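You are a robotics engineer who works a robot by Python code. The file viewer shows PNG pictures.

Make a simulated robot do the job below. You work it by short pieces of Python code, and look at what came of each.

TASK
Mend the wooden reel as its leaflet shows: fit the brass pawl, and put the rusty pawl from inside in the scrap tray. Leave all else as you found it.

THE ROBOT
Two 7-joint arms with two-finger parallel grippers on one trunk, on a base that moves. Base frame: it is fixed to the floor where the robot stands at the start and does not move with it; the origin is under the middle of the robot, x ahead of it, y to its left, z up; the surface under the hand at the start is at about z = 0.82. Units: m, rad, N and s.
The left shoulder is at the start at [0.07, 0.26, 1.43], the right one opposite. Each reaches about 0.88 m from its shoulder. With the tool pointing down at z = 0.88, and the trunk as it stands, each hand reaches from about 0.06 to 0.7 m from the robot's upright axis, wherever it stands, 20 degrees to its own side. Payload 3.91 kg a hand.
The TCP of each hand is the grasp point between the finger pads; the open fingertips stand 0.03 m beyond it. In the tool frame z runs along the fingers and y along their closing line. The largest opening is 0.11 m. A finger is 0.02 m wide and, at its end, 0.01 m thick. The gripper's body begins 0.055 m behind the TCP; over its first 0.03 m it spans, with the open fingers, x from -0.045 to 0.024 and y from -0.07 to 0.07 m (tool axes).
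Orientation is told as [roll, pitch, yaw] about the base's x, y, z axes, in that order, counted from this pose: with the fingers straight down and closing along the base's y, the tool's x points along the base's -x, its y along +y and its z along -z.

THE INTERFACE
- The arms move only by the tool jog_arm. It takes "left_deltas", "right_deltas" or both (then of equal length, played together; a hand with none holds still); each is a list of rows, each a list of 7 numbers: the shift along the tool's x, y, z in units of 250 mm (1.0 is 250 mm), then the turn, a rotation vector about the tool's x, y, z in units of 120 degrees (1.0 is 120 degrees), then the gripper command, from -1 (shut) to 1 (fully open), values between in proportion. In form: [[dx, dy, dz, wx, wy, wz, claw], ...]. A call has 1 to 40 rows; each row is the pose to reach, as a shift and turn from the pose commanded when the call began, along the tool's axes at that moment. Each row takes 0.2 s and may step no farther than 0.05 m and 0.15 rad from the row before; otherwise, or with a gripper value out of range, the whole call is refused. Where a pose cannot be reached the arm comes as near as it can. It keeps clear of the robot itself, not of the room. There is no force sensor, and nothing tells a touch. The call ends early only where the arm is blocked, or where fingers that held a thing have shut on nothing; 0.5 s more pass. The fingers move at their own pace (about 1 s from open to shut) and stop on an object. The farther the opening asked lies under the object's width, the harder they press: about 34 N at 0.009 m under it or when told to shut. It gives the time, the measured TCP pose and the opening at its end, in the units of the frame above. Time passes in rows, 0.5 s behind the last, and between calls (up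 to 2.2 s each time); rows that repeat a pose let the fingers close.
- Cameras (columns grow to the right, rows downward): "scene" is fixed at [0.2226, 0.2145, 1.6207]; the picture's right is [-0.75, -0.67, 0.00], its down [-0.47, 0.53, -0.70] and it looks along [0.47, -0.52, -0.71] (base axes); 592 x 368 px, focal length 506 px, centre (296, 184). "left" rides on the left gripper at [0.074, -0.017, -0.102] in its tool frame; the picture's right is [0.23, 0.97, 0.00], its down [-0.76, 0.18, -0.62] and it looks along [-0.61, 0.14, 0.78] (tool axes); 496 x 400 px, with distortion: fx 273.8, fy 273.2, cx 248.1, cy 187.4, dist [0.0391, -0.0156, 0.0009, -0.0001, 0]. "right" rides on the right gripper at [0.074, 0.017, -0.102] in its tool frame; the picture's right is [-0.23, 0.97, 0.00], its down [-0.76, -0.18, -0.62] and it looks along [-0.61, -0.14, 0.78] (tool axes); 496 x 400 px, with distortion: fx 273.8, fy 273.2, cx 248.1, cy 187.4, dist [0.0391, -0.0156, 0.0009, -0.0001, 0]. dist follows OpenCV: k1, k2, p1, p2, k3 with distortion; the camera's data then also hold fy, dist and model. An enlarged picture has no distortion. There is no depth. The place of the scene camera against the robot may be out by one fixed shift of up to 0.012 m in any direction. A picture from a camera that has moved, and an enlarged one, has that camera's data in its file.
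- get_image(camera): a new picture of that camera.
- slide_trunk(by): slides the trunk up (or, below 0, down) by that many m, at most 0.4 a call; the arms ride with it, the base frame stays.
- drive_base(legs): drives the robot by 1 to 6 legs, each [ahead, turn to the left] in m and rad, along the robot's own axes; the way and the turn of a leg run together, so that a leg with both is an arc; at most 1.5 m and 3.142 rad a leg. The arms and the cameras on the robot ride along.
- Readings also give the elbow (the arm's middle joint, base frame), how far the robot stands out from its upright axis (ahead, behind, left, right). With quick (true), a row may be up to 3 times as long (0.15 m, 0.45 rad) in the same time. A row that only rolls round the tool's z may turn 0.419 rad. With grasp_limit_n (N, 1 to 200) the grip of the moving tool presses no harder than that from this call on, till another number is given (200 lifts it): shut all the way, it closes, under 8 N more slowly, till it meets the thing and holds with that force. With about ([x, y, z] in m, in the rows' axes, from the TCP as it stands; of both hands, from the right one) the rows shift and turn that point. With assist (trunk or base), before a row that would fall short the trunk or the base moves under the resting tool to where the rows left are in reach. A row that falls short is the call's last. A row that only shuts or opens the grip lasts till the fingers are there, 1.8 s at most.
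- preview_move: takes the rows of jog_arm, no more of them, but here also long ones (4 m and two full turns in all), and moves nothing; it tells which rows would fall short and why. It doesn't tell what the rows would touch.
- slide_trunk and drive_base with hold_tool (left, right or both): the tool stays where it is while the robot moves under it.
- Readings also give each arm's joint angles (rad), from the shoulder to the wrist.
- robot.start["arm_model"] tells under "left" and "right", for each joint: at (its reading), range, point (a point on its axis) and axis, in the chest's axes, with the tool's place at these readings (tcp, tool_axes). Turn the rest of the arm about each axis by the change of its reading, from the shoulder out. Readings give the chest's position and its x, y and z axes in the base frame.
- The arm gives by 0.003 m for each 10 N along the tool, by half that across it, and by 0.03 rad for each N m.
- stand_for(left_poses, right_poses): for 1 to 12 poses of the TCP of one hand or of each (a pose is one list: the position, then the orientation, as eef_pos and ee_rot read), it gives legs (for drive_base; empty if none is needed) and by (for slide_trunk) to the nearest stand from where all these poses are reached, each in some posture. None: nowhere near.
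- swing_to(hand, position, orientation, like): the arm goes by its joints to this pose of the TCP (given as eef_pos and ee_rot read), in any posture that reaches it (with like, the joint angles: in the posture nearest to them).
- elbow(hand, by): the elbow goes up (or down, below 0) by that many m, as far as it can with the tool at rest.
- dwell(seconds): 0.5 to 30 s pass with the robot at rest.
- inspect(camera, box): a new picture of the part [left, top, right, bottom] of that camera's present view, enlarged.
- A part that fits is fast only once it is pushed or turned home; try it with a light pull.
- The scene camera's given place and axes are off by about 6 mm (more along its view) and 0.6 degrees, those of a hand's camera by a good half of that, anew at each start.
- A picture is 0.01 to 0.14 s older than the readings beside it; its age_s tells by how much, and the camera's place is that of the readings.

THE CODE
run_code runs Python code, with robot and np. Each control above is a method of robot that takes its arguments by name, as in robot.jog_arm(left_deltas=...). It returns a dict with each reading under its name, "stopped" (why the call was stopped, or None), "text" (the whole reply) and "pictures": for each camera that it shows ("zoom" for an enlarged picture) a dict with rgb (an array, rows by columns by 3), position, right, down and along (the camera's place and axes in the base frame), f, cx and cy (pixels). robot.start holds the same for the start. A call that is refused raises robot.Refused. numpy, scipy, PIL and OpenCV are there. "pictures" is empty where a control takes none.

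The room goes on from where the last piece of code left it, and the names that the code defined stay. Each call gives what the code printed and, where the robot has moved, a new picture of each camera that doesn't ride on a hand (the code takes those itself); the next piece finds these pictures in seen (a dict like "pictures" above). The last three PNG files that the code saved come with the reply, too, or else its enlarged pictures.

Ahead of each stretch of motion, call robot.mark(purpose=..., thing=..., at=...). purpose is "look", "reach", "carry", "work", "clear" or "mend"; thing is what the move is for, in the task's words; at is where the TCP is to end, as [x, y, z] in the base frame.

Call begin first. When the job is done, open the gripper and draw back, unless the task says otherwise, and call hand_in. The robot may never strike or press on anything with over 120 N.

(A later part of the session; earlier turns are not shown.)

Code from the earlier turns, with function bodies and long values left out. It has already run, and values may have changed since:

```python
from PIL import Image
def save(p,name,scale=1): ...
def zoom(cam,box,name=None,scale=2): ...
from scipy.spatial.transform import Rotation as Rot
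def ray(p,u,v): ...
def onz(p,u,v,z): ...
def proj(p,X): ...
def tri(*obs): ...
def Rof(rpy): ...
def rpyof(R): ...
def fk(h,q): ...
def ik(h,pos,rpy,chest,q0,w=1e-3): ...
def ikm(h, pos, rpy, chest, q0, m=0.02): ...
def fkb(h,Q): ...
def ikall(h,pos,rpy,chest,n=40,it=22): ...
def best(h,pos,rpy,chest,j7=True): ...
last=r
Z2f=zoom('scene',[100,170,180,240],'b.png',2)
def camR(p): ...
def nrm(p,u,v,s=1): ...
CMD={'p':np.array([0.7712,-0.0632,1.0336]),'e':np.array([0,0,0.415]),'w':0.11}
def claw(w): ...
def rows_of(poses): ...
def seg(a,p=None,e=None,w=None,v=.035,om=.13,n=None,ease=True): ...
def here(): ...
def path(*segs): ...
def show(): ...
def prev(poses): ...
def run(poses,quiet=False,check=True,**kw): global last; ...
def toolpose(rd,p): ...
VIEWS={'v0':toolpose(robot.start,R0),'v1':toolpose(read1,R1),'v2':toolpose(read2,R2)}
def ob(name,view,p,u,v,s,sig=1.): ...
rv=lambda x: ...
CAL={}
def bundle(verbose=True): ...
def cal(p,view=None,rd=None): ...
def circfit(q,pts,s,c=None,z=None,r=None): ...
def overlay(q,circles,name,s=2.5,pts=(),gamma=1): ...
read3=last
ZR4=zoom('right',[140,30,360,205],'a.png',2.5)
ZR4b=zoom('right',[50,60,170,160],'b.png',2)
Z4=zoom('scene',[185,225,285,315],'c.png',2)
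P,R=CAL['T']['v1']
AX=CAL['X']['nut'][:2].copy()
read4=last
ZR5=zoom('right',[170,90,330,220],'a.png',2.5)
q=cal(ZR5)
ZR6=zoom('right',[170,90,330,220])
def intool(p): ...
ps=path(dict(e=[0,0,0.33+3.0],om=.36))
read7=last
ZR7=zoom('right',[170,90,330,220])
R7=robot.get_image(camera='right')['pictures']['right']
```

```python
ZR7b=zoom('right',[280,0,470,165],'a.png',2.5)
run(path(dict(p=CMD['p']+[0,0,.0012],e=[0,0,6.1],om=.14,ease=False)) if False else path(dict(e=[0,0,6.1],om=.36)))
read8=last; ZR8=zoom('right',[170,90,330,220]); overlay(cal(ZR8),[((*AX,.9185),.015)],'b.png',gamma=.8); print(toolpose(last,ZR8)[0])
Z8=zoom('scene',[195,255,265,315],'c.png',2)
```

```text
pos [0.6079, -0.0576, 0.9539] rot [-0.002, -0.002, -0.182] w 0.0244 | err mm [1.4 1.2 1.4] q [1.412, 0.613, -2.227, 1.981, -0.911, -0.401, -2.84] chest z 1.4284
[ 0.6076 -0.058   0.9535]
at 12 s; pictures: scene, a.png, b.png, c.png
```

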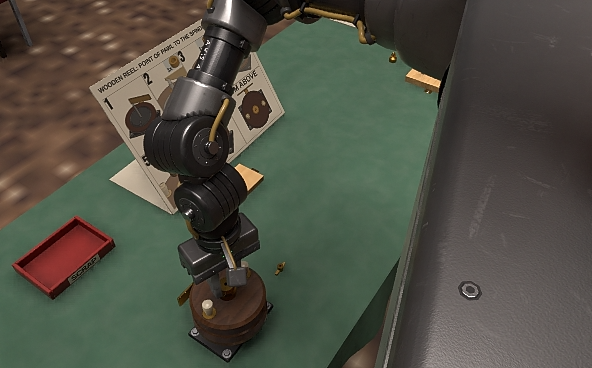

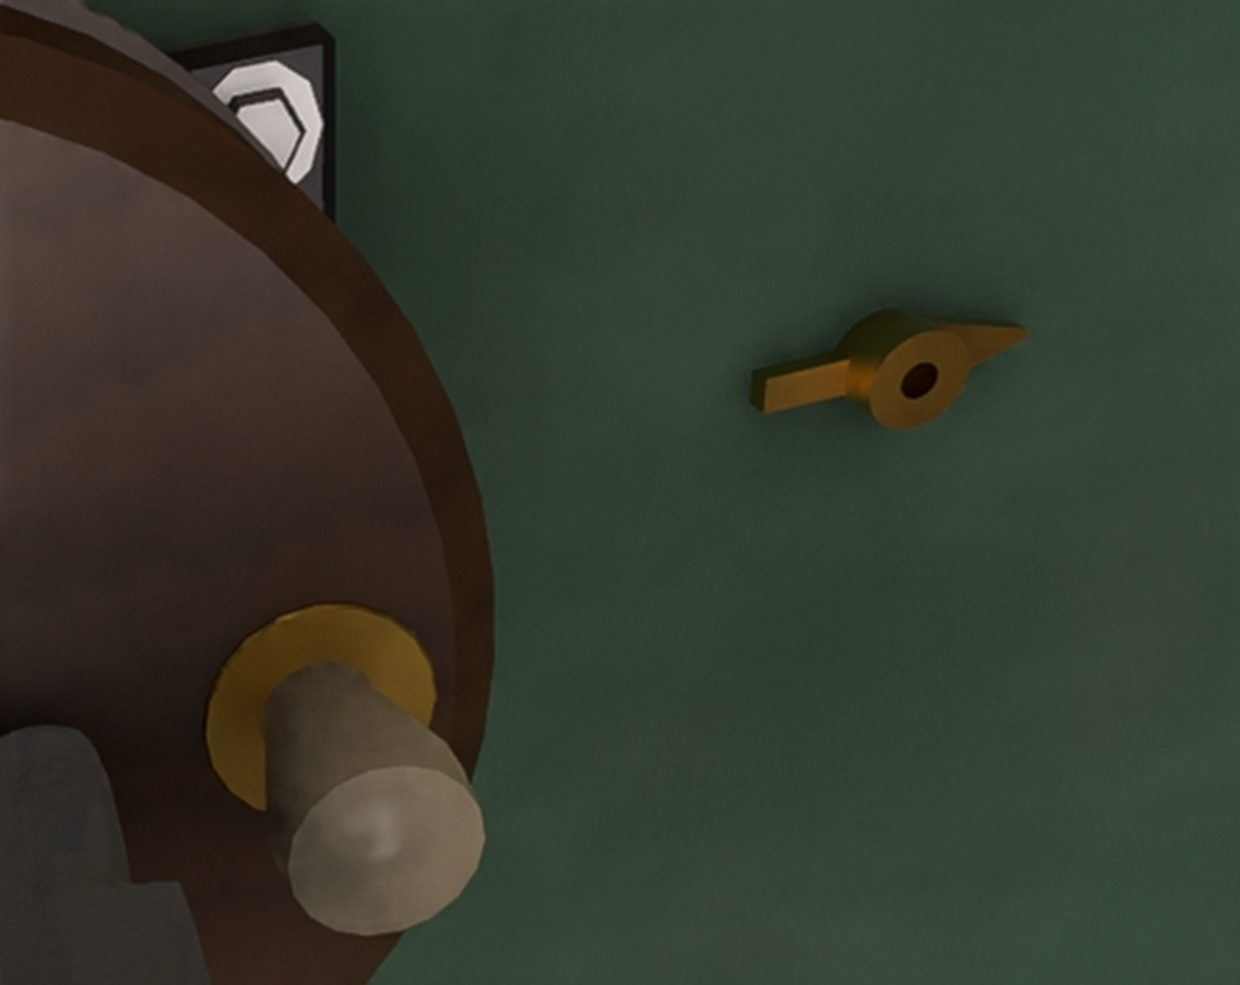

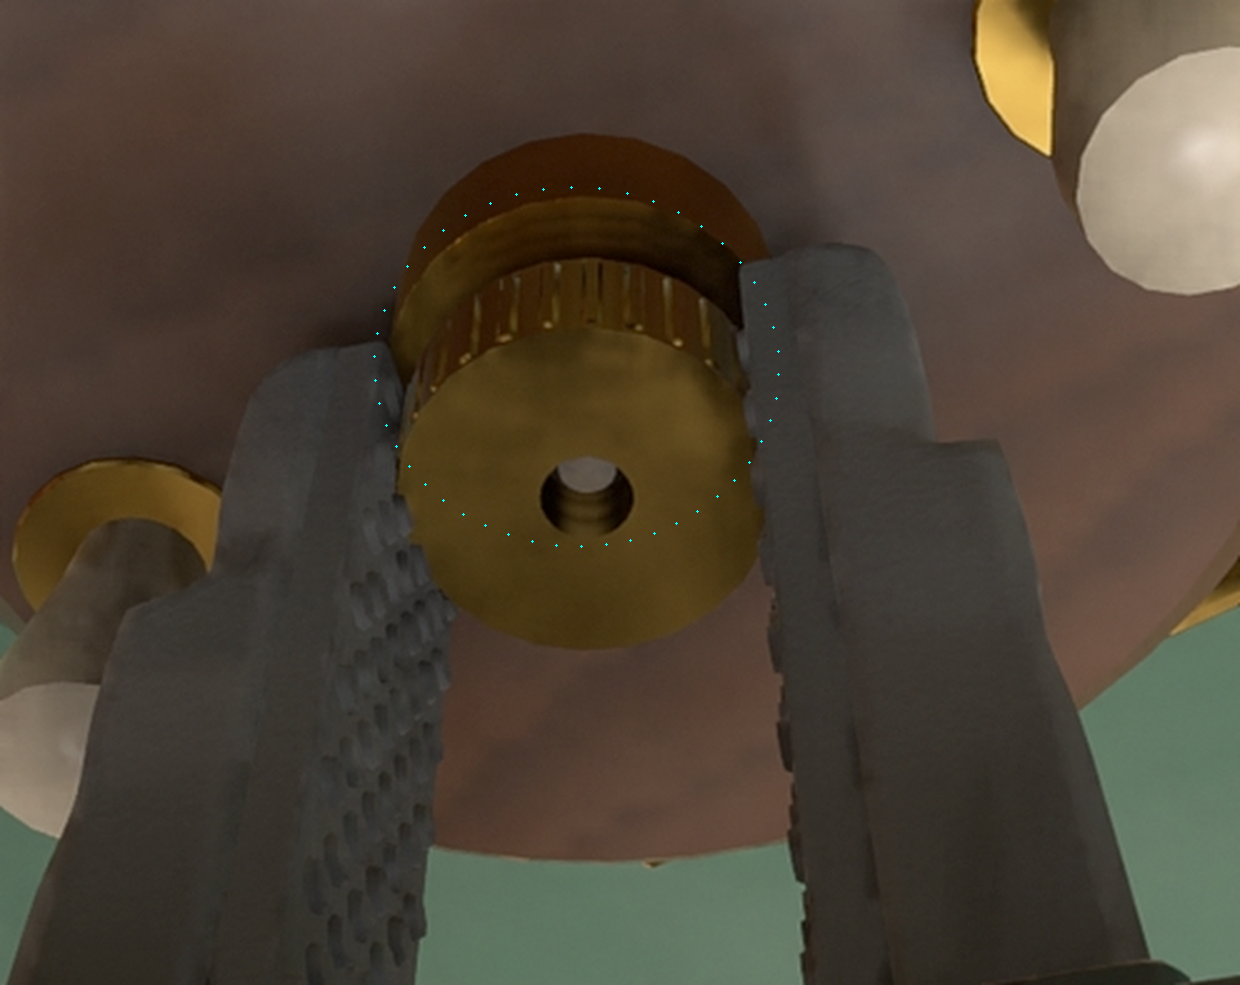

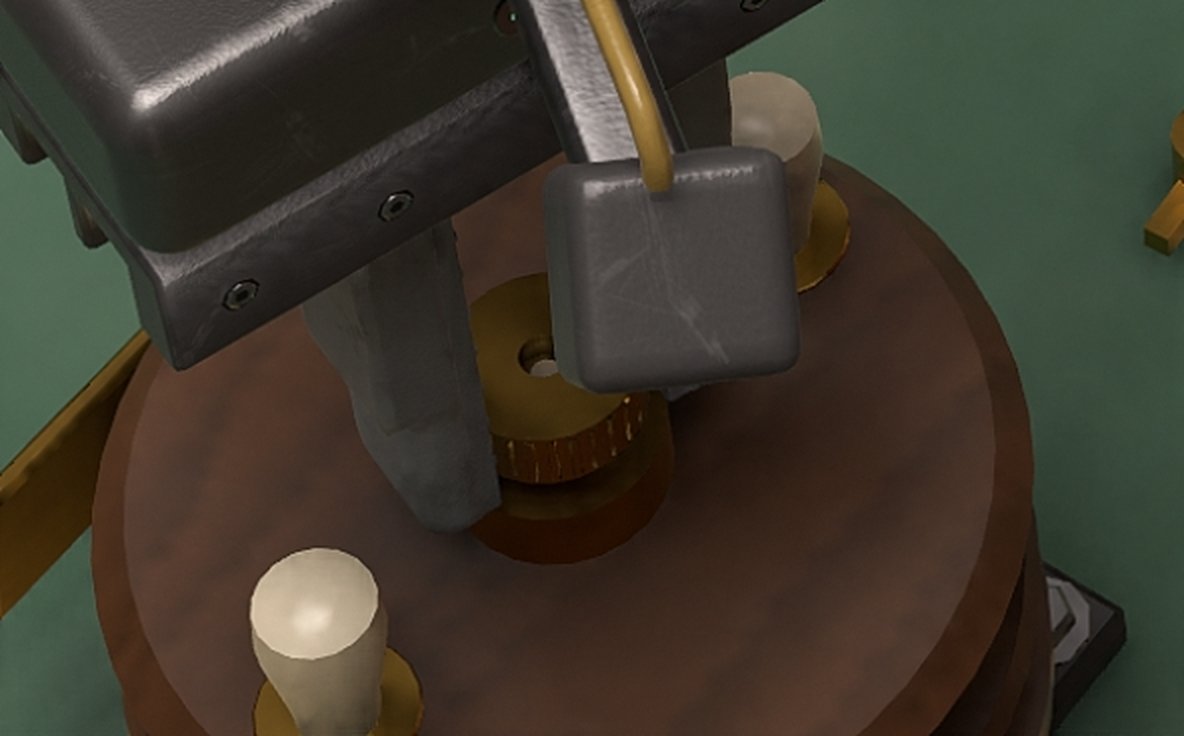

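```python
TURN=[5.77]
run(path(dict(p=CMD['p']+[0,0,.004],n=1)))
ZR9=zoom('right',[170,90,330,220],'a.png',2.5); print(toolpose(last,ZR9)[0])
```

```text
pos [0.608, -0.0576, 0.9539] rot [-0.002, 0.0, -0.183] w 0.0244 | err mm [ 1.5  1.2 -2.6] q [1.412, 0.613, -2.227, 1.984, -0.913, -0.401, -2.836] chest z 1.4293
[ 0.6076 -0.058   0.9535]
at 12 s; pictures: scene, a.png
```

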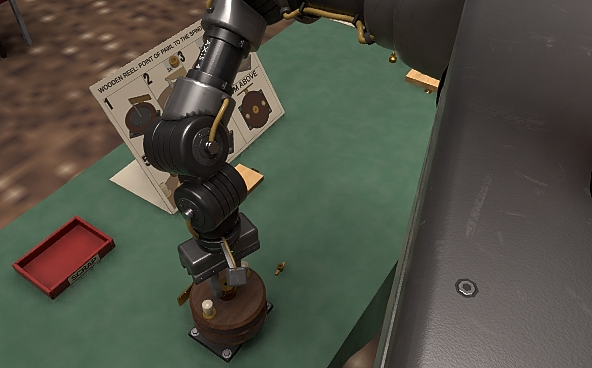

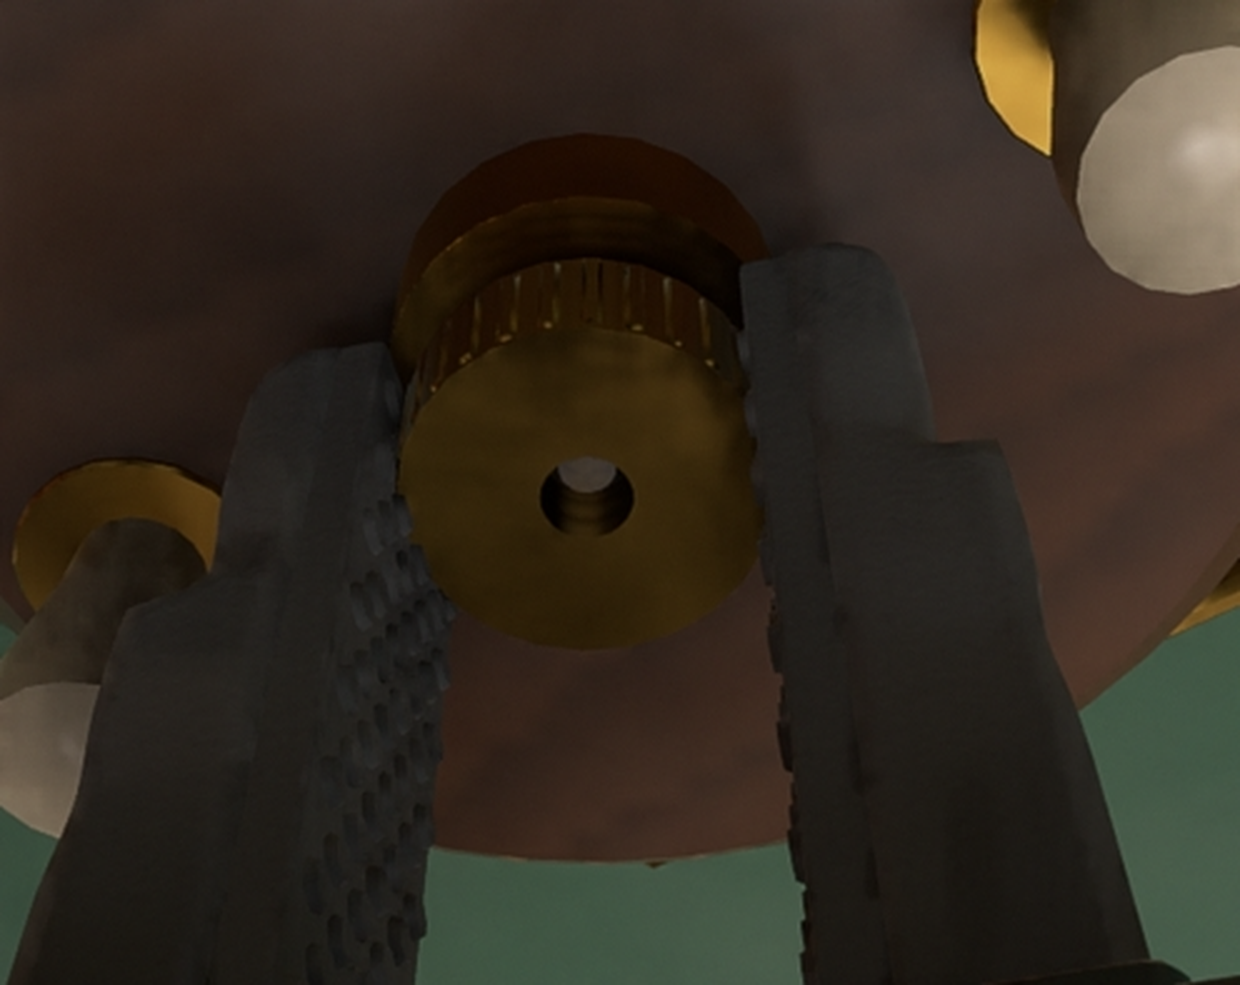

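```python
robot.mark(purpose='work',thing='unscrew the nut',at=[AX[0],AX[1],0.9535])
run(path(dict(p=[AX[0],AX[1],.9535],w=0.035,n=2)))
NB=[170,90,330,220]
ZA=zoom('right',NB); rA=last
run(path(dict(e=[0,0,3.2],om=.40)))
ZB=zoom('right',NB); rB=last; ZBp=zoom('right',[380,0,470,90])
run(path(dict(e=[0,0,0.36],om=.40)))
ZC=zoom('right',NB); rC=last; ZCp=zoom('right',[40,10,130,100])
def strip(ps,name,box=None,s=2.5,gamma=.8):
    ims=[]
    for p in ps:
        im=Image.fromarray(p['rgb']); im=im.resize((int(im.width*s),int(im.height*s)),Image.LANCZOS)
        ims.append(np.array(im.crop(box) if box else im))
    Image.fromarray((255*(np.hstack(ims)/255.)**gamma).astype(np.uint8)).save(name)
strip([ZA,ZB,ZC],'a.png',(350,100,850,700))
strip([ZBp,ZCp],'b.png',s=1.5)
for rd,p in((rA,ZA),(rB,ZB),(rC,ZC)): print(toolpose(rd,p)[0])
```

```text
pos [0.6067, -0.0569, 0.9551] rot [0.0, 0.0, -0.183] w 0.0357 | err mm [0.2 1.9 1.6] q [1.412, 0.613, -2.225, 1.983, -0.913, -0.4, -2.836] chest z 1.4291
pos [0.6073, -0.0596, 0.9543] rot [0.0, -0.001, -3.088] w 0.0357 | err mm [ 0.8 -0.8  0.8] q [1.25, 0.691, -1.951, 1.965, -1.105, -0.447, 0.005] chest z 1.431
pos [0.6076, -0.0589, 0.955] rot [-0.002, 0.001, 0.359] w 0.0357 | err mm [ 1.1 -0.1  1.5] q [1.1, 0.721, -1.703, 1.95, -1.274, -0.487, 2.805] chest z 1.4307
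[ 0.6065 -0.0571  0.9554]
[ 0.6062 -0.0583  0.9547]
[ 0.6076 -0.0582  0.9547]
at 18 s; pictures: scene, a.png, b.png
```

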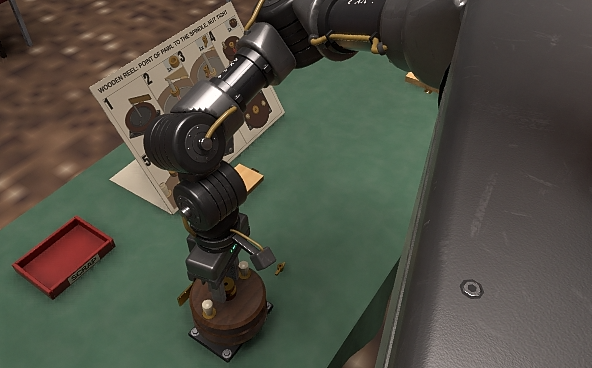

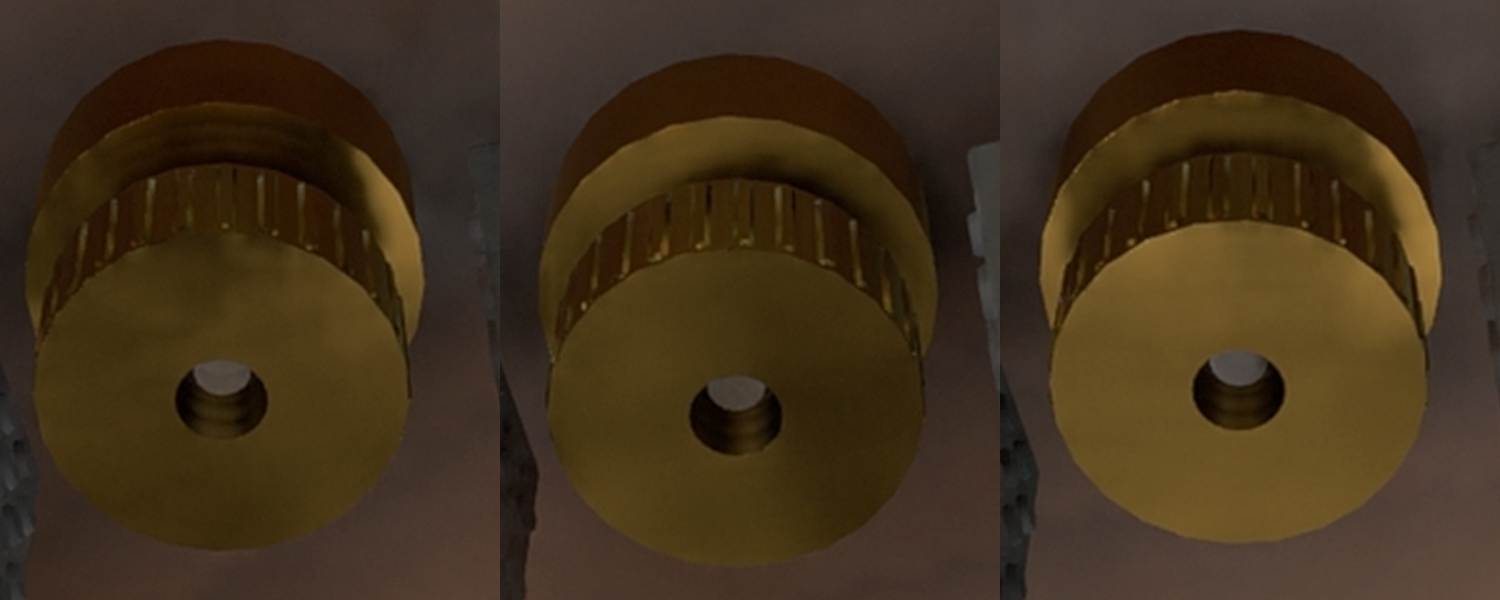

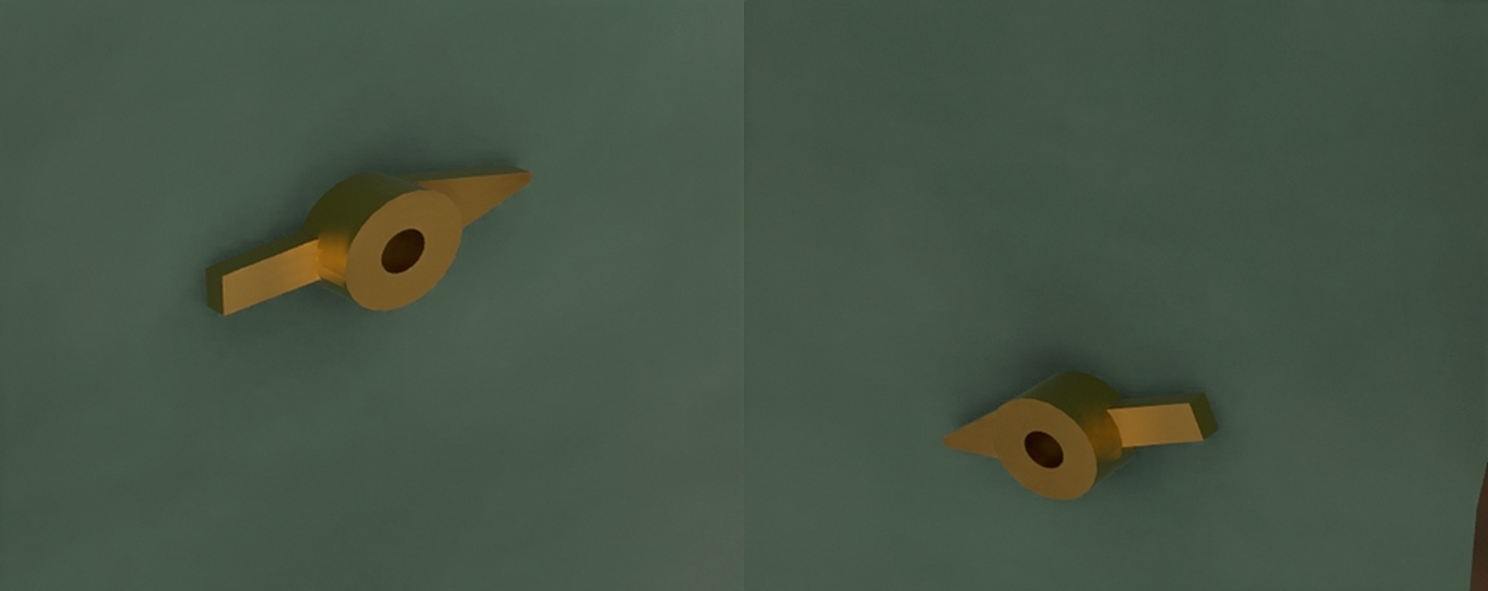

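```python
VIEWS['vA']=toolpose(rA,ZA);VIEWS['vB']=toolpose(rB,ZB);VIEWS['vC']=toolpose(rC,ZC);VIEWS['v7']=toolpose(read7,ZR7);VIEWS['v8']=toolpose(read8,ZR8);VIEWS['v4']=toolpose(read4,ZR5)
ob('nut1','vA',ZA,572,499,2.5);ob('nut1','vB',ZB,586,515,2.5);ob('nut1','vC',ZC,589,491,2.5);ob('nut1','v8',ZR8,587,497,2.5);ob('nut1','S',Z8,541,356,2,2)
ob('nut','v4',ZR5,585,492,2.5)
ob('pawl','vB',ZBp,403,251,1.5);ob('tail','vB',ZBp,223,296,1.5);ob('point','vB',ZBp,530,176,1.5,2)
ob('pawl','vC',ZCp,1044-744,450,1.5);ob('tail','vC',ZCp,1196-744,421,1.5);ob('point','vC',ZCp,945-744,441,1.5,2)
ob('pawl','v7',ZR7b,919,381,2.5);ob('tail','v7',ZR7b,765,395,2.5);ob('point','v7',ZR7b,1027,332,2.5,2);ob('hR','v7',ZR7b,386,853,2.5,3); ob('nut1','v7',ZR7,587,501,2.5,2)
bundle()
for v in ('vA','vB','vC','v7','v8','v4'): print(v,CAL['T'][v][0])
```

```text
scene [-0.0002 -0.0095  0.0011 -0.0039  0.0065  0.0092] hand [ 0.0003  0.001  -0.0002  0.0019 -0.0015 -0.002   0.      0.    ] sd [0.0005 0.0003 0.0008 0.0011 0.0024 0.0019]
rms 0.4835994006105094 []
bFL [ 0.8633 -0.2083  0.8323] [2.1 1.5 3.1]
bFR [ 0.8819 -0.3363  0.832 ] [2.5 2.3 2.7]
bNL [ 0.7947 -0.2179  0.8323] [1.1 1.  1.8]
bNL0 [ 0.7944 -0.218   0.8197] [1.3 1.1 2. ]
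bNR [ 0.8128 -0.3457  0.8323] [1.9 2.2 2.4]
hL [ 0.5997 -0.0143  0.9357] [0.5 0.5 1.4]
hR [ 0.6121 -0.1027  0.9359] [0.3 0.4 1. ]
hole [ 0.8379 -0.2771  0.8325] [1.4 1.3 2. ]
label [0.8896 0.0242 0.8401] [1.3 0.8 1.8]
label2 [0.8794 0.0928 0.8413] [1.1 1.  1.7]
nut [ 0.6059 -0.0585  0.9346] [0.4 0.3 1.1]
nut1 [ 0.606  -0.0583  0.9357] [0.3 0.3 0.8]
pawl [ 0.6183 -0.1951  0.8313] [0.3 0.5 1.1]
point [ 0.6217 -0.2113  0.8238] [0.4 0.6 1.2]
screw [ 0.8277 -0.2042  0.8219] [1.4 1.1 2.4]
tail [ 0.6149 -0.1796  0.8241] [0.3 0.5 1.1]
trayNR0 [ 0.8954 -0.0137  0.8206] [2.1 0.9 3. ]
vA [ 0.6065 -0.0571  0.9553]
vB [ 0.6066 -0.0587  0.9542]
vC [ 0.6069 -0.0581  0.9548]
v7 [ 0.6048 -0.0587  0.9531]
v8 [ 0.6073 -0.0585  0.9535]
v4 [ 0.6074 -0.0579  0.9526]
at 18 s; pictures: none, as the robot has not moved
```

```python
AX=np.array([0.6060,-0.0584])
CMD['p']=CAL['T']['vC'][0].copy()
ps=path(dict(p=[*AX,.9548],w=.028,n=1),dict(w=0.0,n=1),dict(p=[*AX,.9583],e=[0,0,0.48],n=1),dict(e=[0,0,6.1],om=.38,ease=False))
run(ps)
ZD=zoom('right',NB,'a.png',2.5); print(toolpose(last,ZD)[0])
```

```text
Traceback (most recent call last):
  File "code27", line 4, in <module>
    run(ps)
    ~~~^^^^
  File "code16", line 8, in run
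    if 'fall short' in t and 'no row' not in t.lower(): raise RuntimeError('preview: '+t)
                                                        ^^^^^^^^^^^^^^^^^^^^^^^^^^^^^^^^^
RuntimeError: preview: right hand would fall short: row 12, 13, 14, 15, 16, 17, 18 (row 12: joint 5, 7 at its end (1 is at the shoulder); short by 0.003 m and 2.531 rad; another posture of the arm reaches the last pose; with assist the robot looks for a place from which the rows are in reach)
at 18 s; pictures: scene
```

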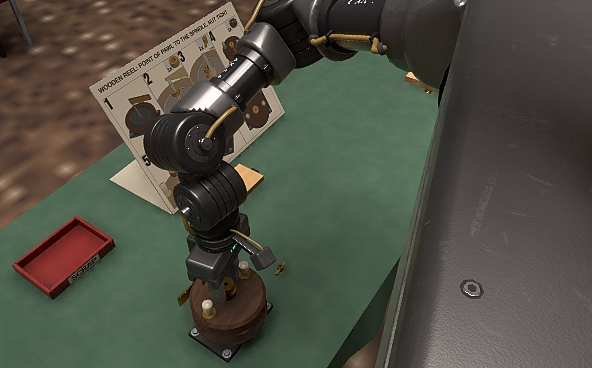

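```python
def rows_of(poses):
    P0=CMD['p'];Rc=Rof(CMD['e']);out=[];pv=np.zeros(3)
    for p,e,w in poses:
        v=Rot.from_matrix(Rc.T@Rof(e)).as_rotvec(); n=np.linalg.norm(v)
        if n>1e-6: v=min([v,v-2*np.pi*v/n],key=lambda u:np.linalg.norm(u-pv))
        pv=v; out.append([*(Rc.T@(p-P0)/.25),*(v/np.radians(120)),claw(w)])
    return [[float(x) for x in r] for r in out]
run(ps)
ZD=zoom('right',NB,'a.png',2.5); print(toolpose(last,ZD)[0])
```

```text
pos [0.6055, -0.0582, 0.9557] rot [0.001, 0.003, -0.181] w 0.0243 | err mm [-0.5  0.2 -2.6] q [1.4, 0.627, -2.199, 1.986, -0.929, -0.403, -2.848] chest z 1.4285
[ 0.6057 -0.0581  0.9553]
at 23 s; pictures: scene, a.png
```

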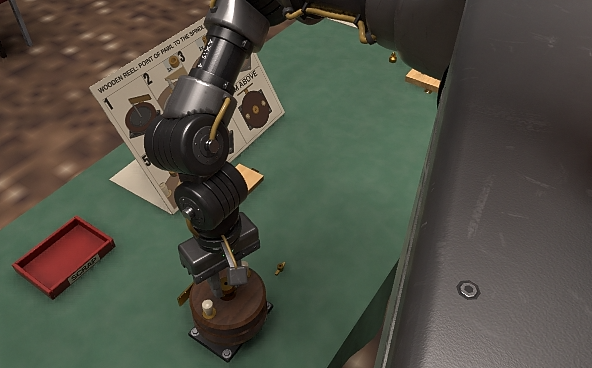

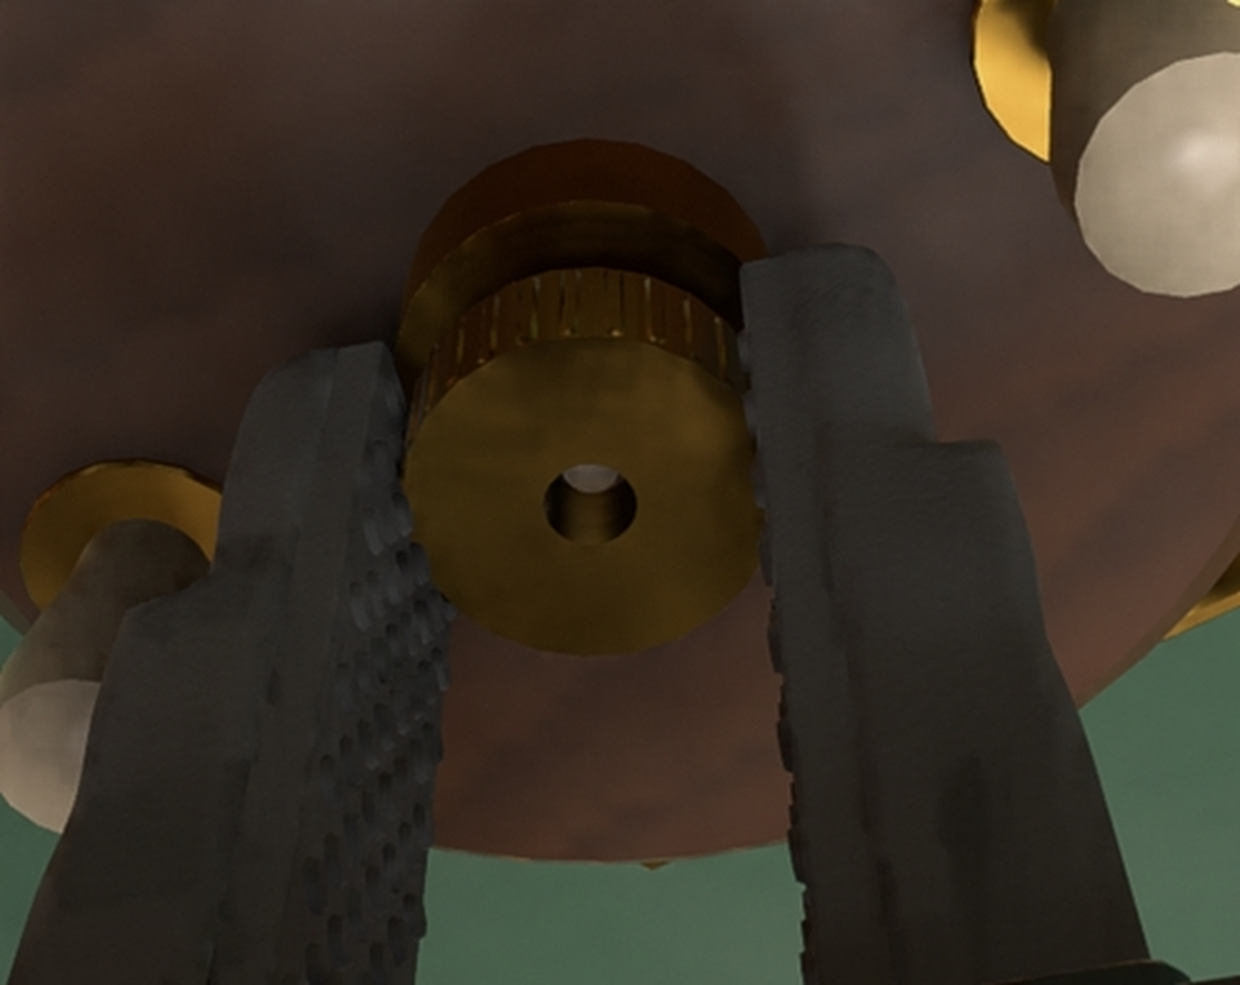

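```python
TURN.append(5.74)
robot.mark(purpose='work',thing='unscrew the nut',at=[AX[0],AX[1],0.96])
run(path(dict(p=[*AX,.9552],w=0.035,n=2),dict(e=[0,0,0.36],om=.40,ease=False)))
run(path(dict(w=0.0,n=1),dict(p=[*AX,.9600],e=[0,0,0.48],n=1),dict(e=[0,0,2.4],om=.39,ease=False)))
ZD=zoom('right',NB,'a.png',2.5); print(toolpose(last,ZD)[0])
```

```text
pos [0.6055, -0.0589, 0.9559] rot [0.005, 0.003, 0.357] w 0.0354 | err mm [-0.5 -0.5  0.7] q [1.08, 0.73, -1.672, 1.951, -1.29, -0.492, 2.798] chest z 1.4306
pos [0.6056, -0.0584, 0.9563] rot [0.002, -0.003, 2.408] w 0.0244 | err mm [-0.4  0.  -3.7] q [1.246, 0.696, -1.936, 1.972, -1.119, -0.443, 0.798] chest z 1.4291
[ 0.6061 -0.0583  0.9557]
at 29 s; pictures: scene, a.png
```

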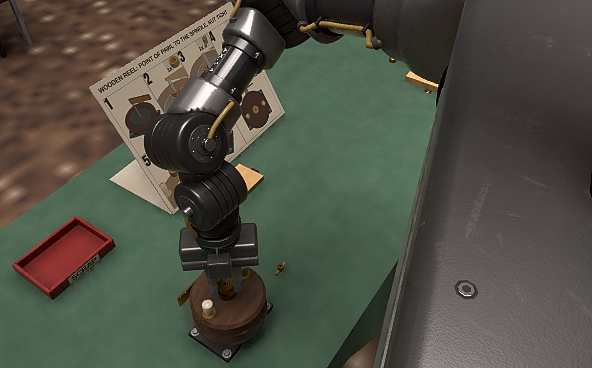

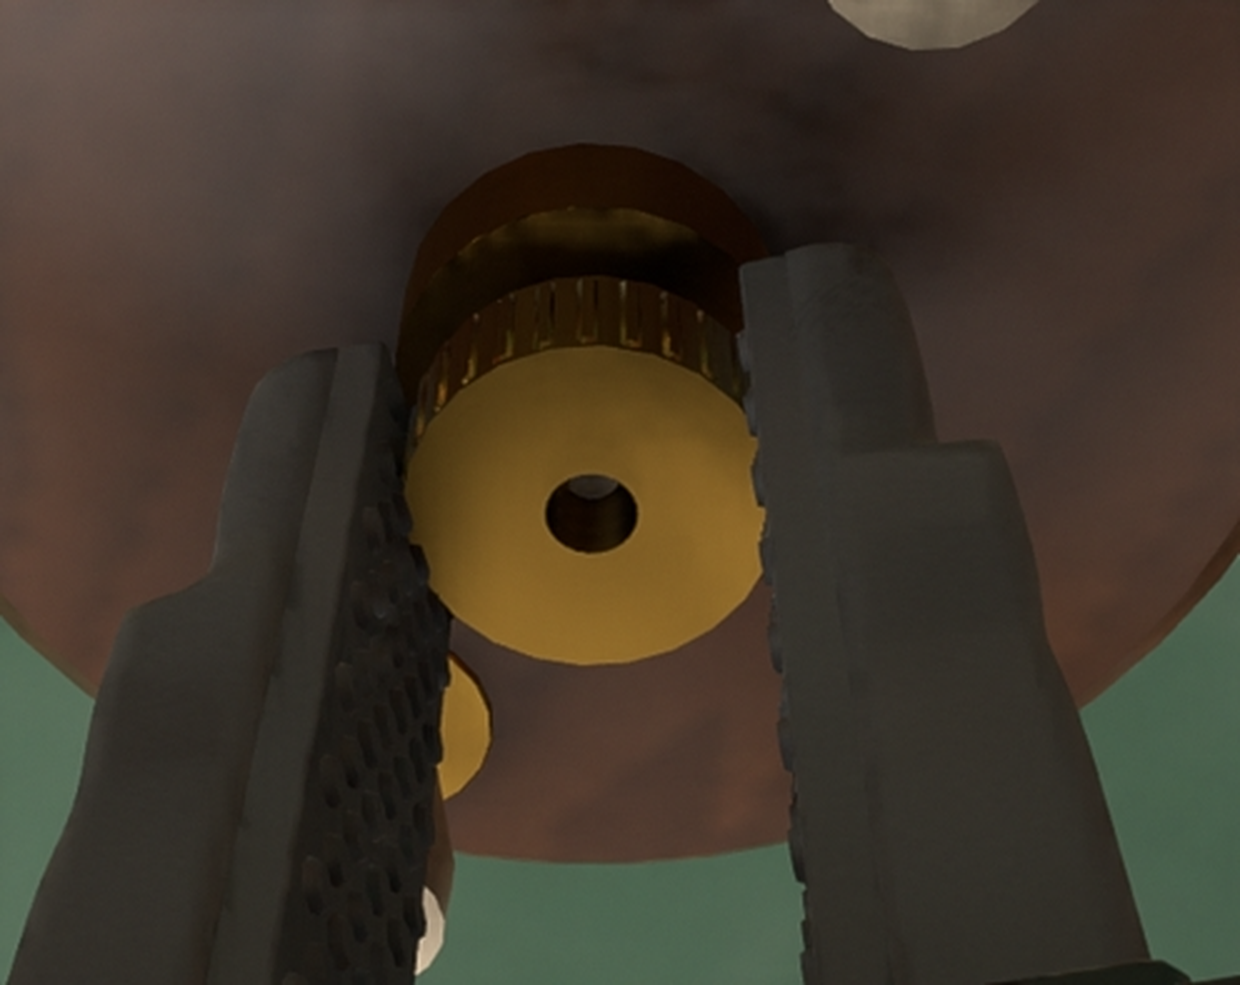

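```python
for y in (4.75,6.1):
    run(path(dict(e=[0,0,y],om=.40,ease=False)))
    if last['right_eef_pos'][2]>CMD['p'][2]-.0013: break
ZD=zoom('right',NB,'a.png',2.5); print(toolpose(last,ZD)[0],CMD)
```

```text
pos [0.6063, -0.0579, 0.9555] rot [-0.002, 0.002, -1.527] w 0.0244 | err mm [ 0.3  0.5 -4.5] q [1.368, 0.646, -2.142, 1.986, -0.974, -0.412, -1.51] chest z 1.429
pos [0.606, -0.0581, 0.9557] rot [-0.001, 0.003, -0.181] w 0.0244 | err mm [ 0.   0.3 -4.3] q [1.4, 0.623, -2.201, 1.984, -0.93, -0.4, -2.843] chest z 1.429
[ 0.6059 -0.0577  0.9557] {'p': array([ 0.606 , -0.0584,  0.96  ]), 'e': array([0. , 0. , 6.1]), 'w': np.float64(0.0)}
at 32 s; pictures: scene, a.png
```

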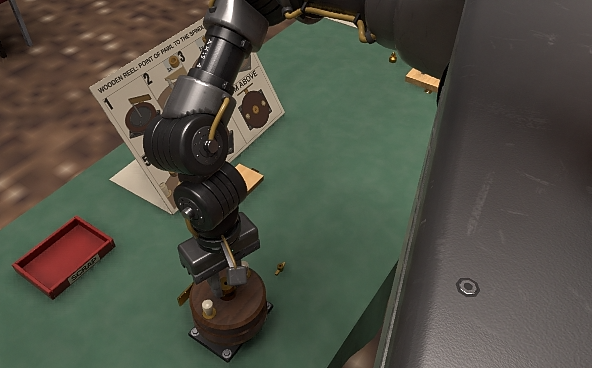

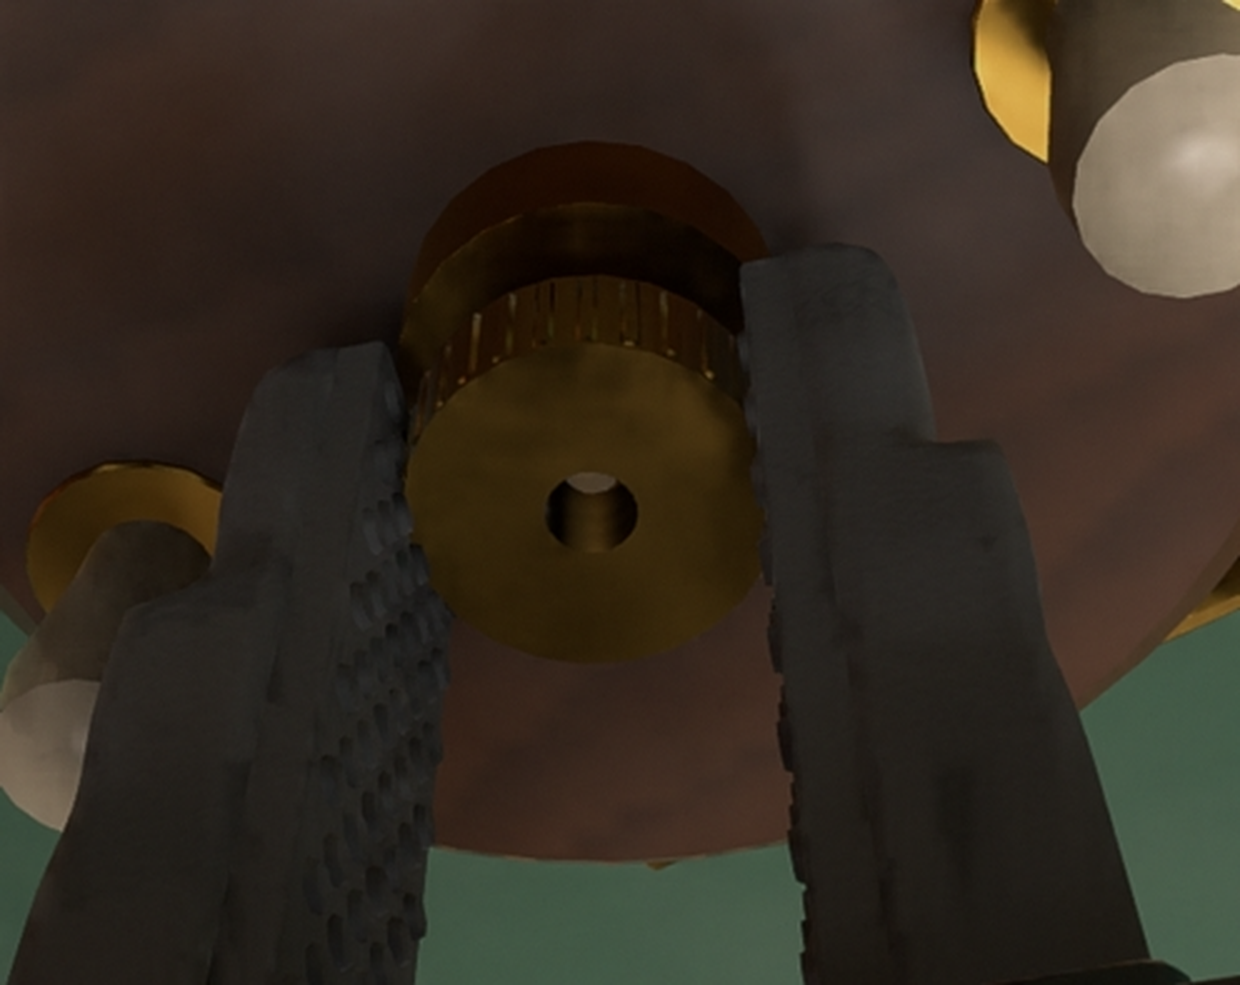

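```python
TURN.append(5.74)
def stroke_off():
    zg=0.9346+0.0190+0.001*sum(TURN)/(2*np.pi)
    robot.mark(purpose='work',thing='unscrew the nut',at=[AX[0],AX[1],zg+.004])
    run(path(dict(p=[*AX,zg-.0005],w=0.035,n=2),dict(e=[0,0,0.36],om=.40,ease=False)))
    run(path(dict(w=0.0,n=1),dict(p=[*AX,zg+.0045],e=[0,0,0.48],n=1),dict(e=[0,0,3.25],om=.40,ease=False)))
    if last['right_eef_pos'][2]>CMD['p'][2]-.0015: TURN.append(2.89); return True
    run(path(dict(e=[0,0,6.1],om=.41,ease=False))); TURN.append(5.74)
    return last['right_eef_pos'][2]>CMD['p'][2]-.0015
print(stroke_off(),sum(TURN)/2/np.pi)
ZD=zoom('right',NB,'a.png',2.5); print(toolpose(last,ZD)[0],CMD)
```

```text
pos [0.6059, -0.0582, 0.9558] rot [-0.001, -0.003, 0.358] w 0.0351 | err mm [-0.1  0.2 -0. ] q [1.089, 0.724, -1.688, 1.957, -1.288, -0.497, 2.81] chest z 1.4306
pos [0.6068, -0.0589, 0.9566] rot [-0.004, -0.006, -3.025] w 0.0245 | err mm [ 0.8 -0.5 -4.2] q [1.258, 0.693, -1.953, 1.972, -1.11, -0.438, -0.049] chest z 1.4278
pos [0.606, -0.0587, 0.956] rot [-0.002, 0.003, -0.174] w 0.0245 | err mm [ 0.  -0.3 -4.8] q [1.417, 0.614, -2.229, 1.988, -0.913, -0.396, -2.843] chest z 1.4296
False 3.6589721416826744
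[ 0.6064 -0.0583  0.9569] {'p': array([ 0.606 , -0.0584,  0.9608]), 'e': array([0. , 0. , 6.1]), 'w': np.float64(0.0)}
at 40 s; pictures: scene, a.png
```

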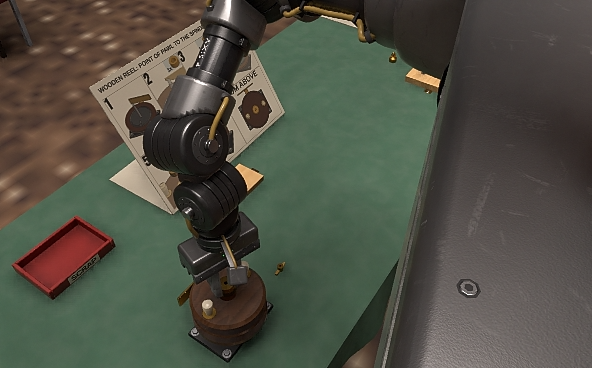

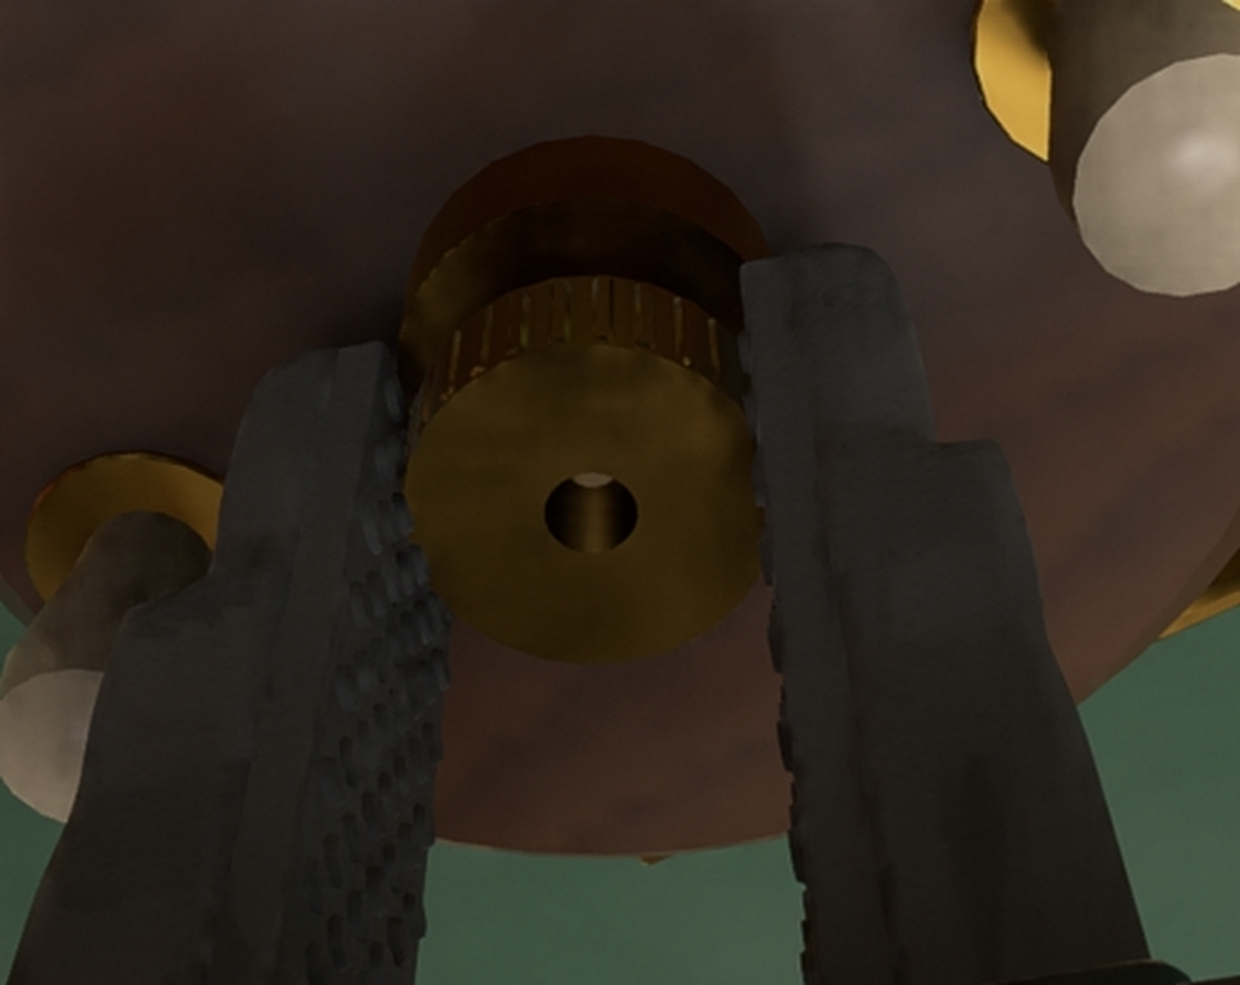

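```python
for k in range(2):
    free=stroke_off(); print(free,sum(TURN)/2/np.pi)
    ZD=zoom('right',NB,'ab'[k]+'.png',2.5); print(toolpose(last,ZD)[0],CMD)
    if free: break
```

```text
pos [0.6064, -0.0593, 0.9574] rot [0.001, 0.003, 0.358] w 0.0352 | err mm [ 0.4 -0.9  0.6] q [1.1, 0.724, -1.7, 1.957, -1.276, -0.489, 2.808] chest z 1.4303
pos [0.6069, -0.0584, 0.9614] rot [0.001, -0.001, -3.025] w 0.0243 | err mm [ 0.9  0.  -0.4] q [1.258, 0.695, -1.937, 1.984, -1.133, -0.442, -0.035] chest z 1.4297
True 4.118929927218251
[ 0.6061 -0.0583  0.9609] {'p': array([ 0.606 , -0.0584,  0.9618]), 'e': array([0.  , 0.  , 3.25]), 'w': np.float64(0.0)}
at 47 s; pictures: scene, a.png
```

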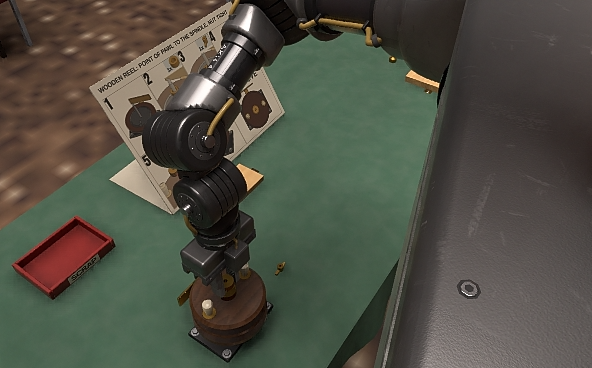

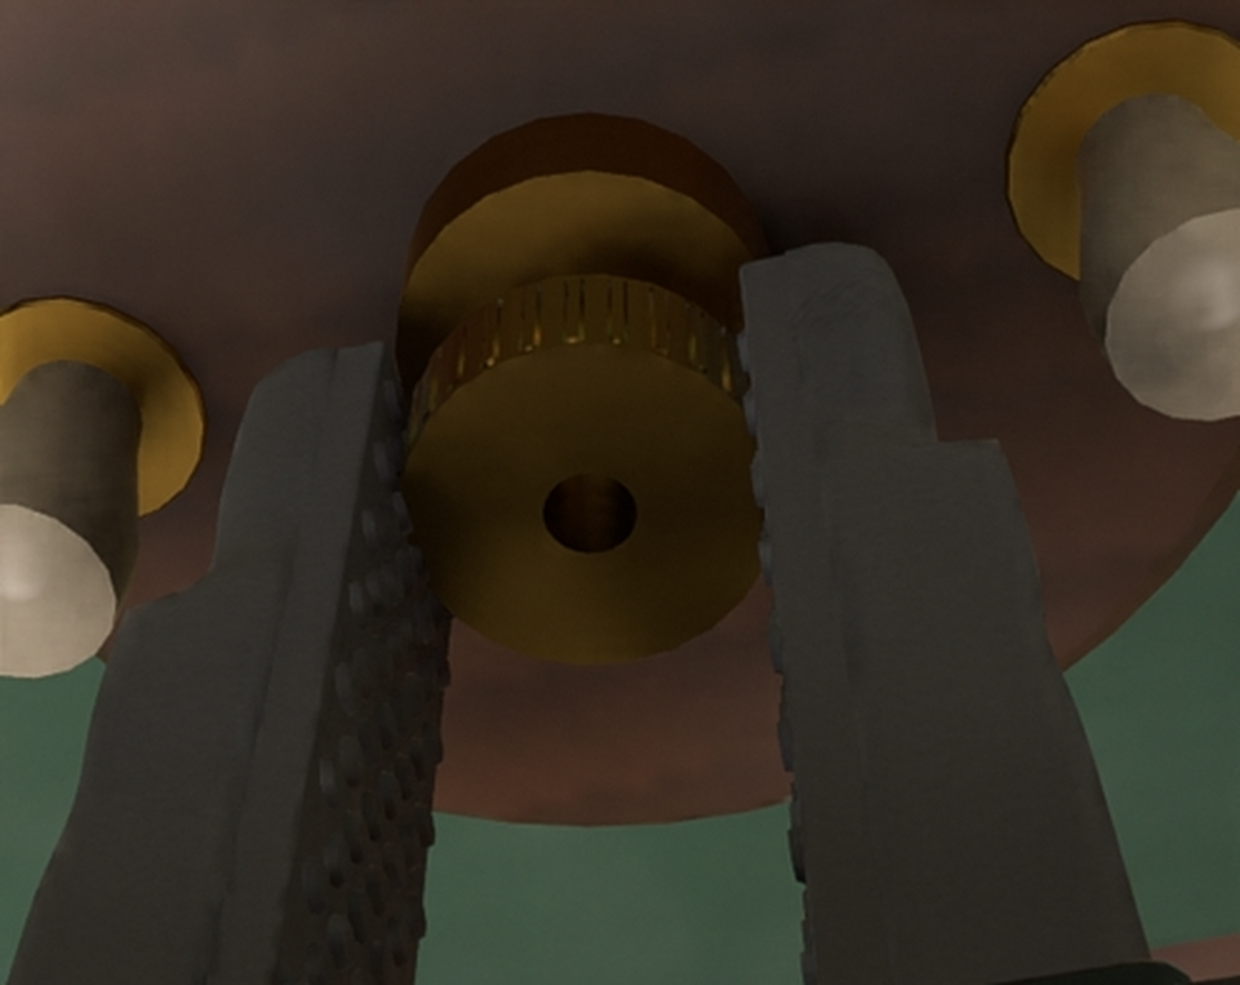

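```python
ZNfree=ZD
NP=np.array([0.705,-0.185])
robot.mark(purpose='carry',thing='nut',at=[*NP,0.8515])
def spline(pts,e=None,w=None,n=12,es=(0,1),ws=(0,1)):
    from scipy.interpolate import PchipInterpolator as PC
    p0,e0,w0=here(); P=np.array([p0]+[np.array(p,float) for p in pts]); e=e0 if e is None else np.array(e,float); w=w0 if w is None else w
    d=np.r_[0,np.cumsum(np.linalg.norm(np.diff(P,axis=0),axis=1)**.6)]; f=PC(d/d[-1],P)
    fr=lambda t,ab:float(np.clip((t-ab[0])/(ab[1]-ab[0]),0,1))
    return [(f(t),e0+(e-e0)*fr(t,es),w0+(w-w0)*fr(t,ws)) for t in np.arange(1,n+1)/n]
ps=spline([[*AX,.985],[.665,-.125,.975],[*NP,.90],[*NP,.862]],e=[0,0,2.45],n=14,es=(.2,.85))
run(ps)
ZE=zoom('right',NB,'a.png',2.5); ZEs=zoom('scene',[215,195,295,265],'b.png',2)
```

```text
pos [0.7038, -0.1851, 0.8611] rot [0.001, 0.005, 2.453] w 0.0243 | err mm [-1.2 -0.1 -0.9] q [1.038, 0.88, -1.876, 1.459, -0.815, -0.258, 0.065] chest z 1.4298
at 50 s; pictures: scene, a.png, b.png
```

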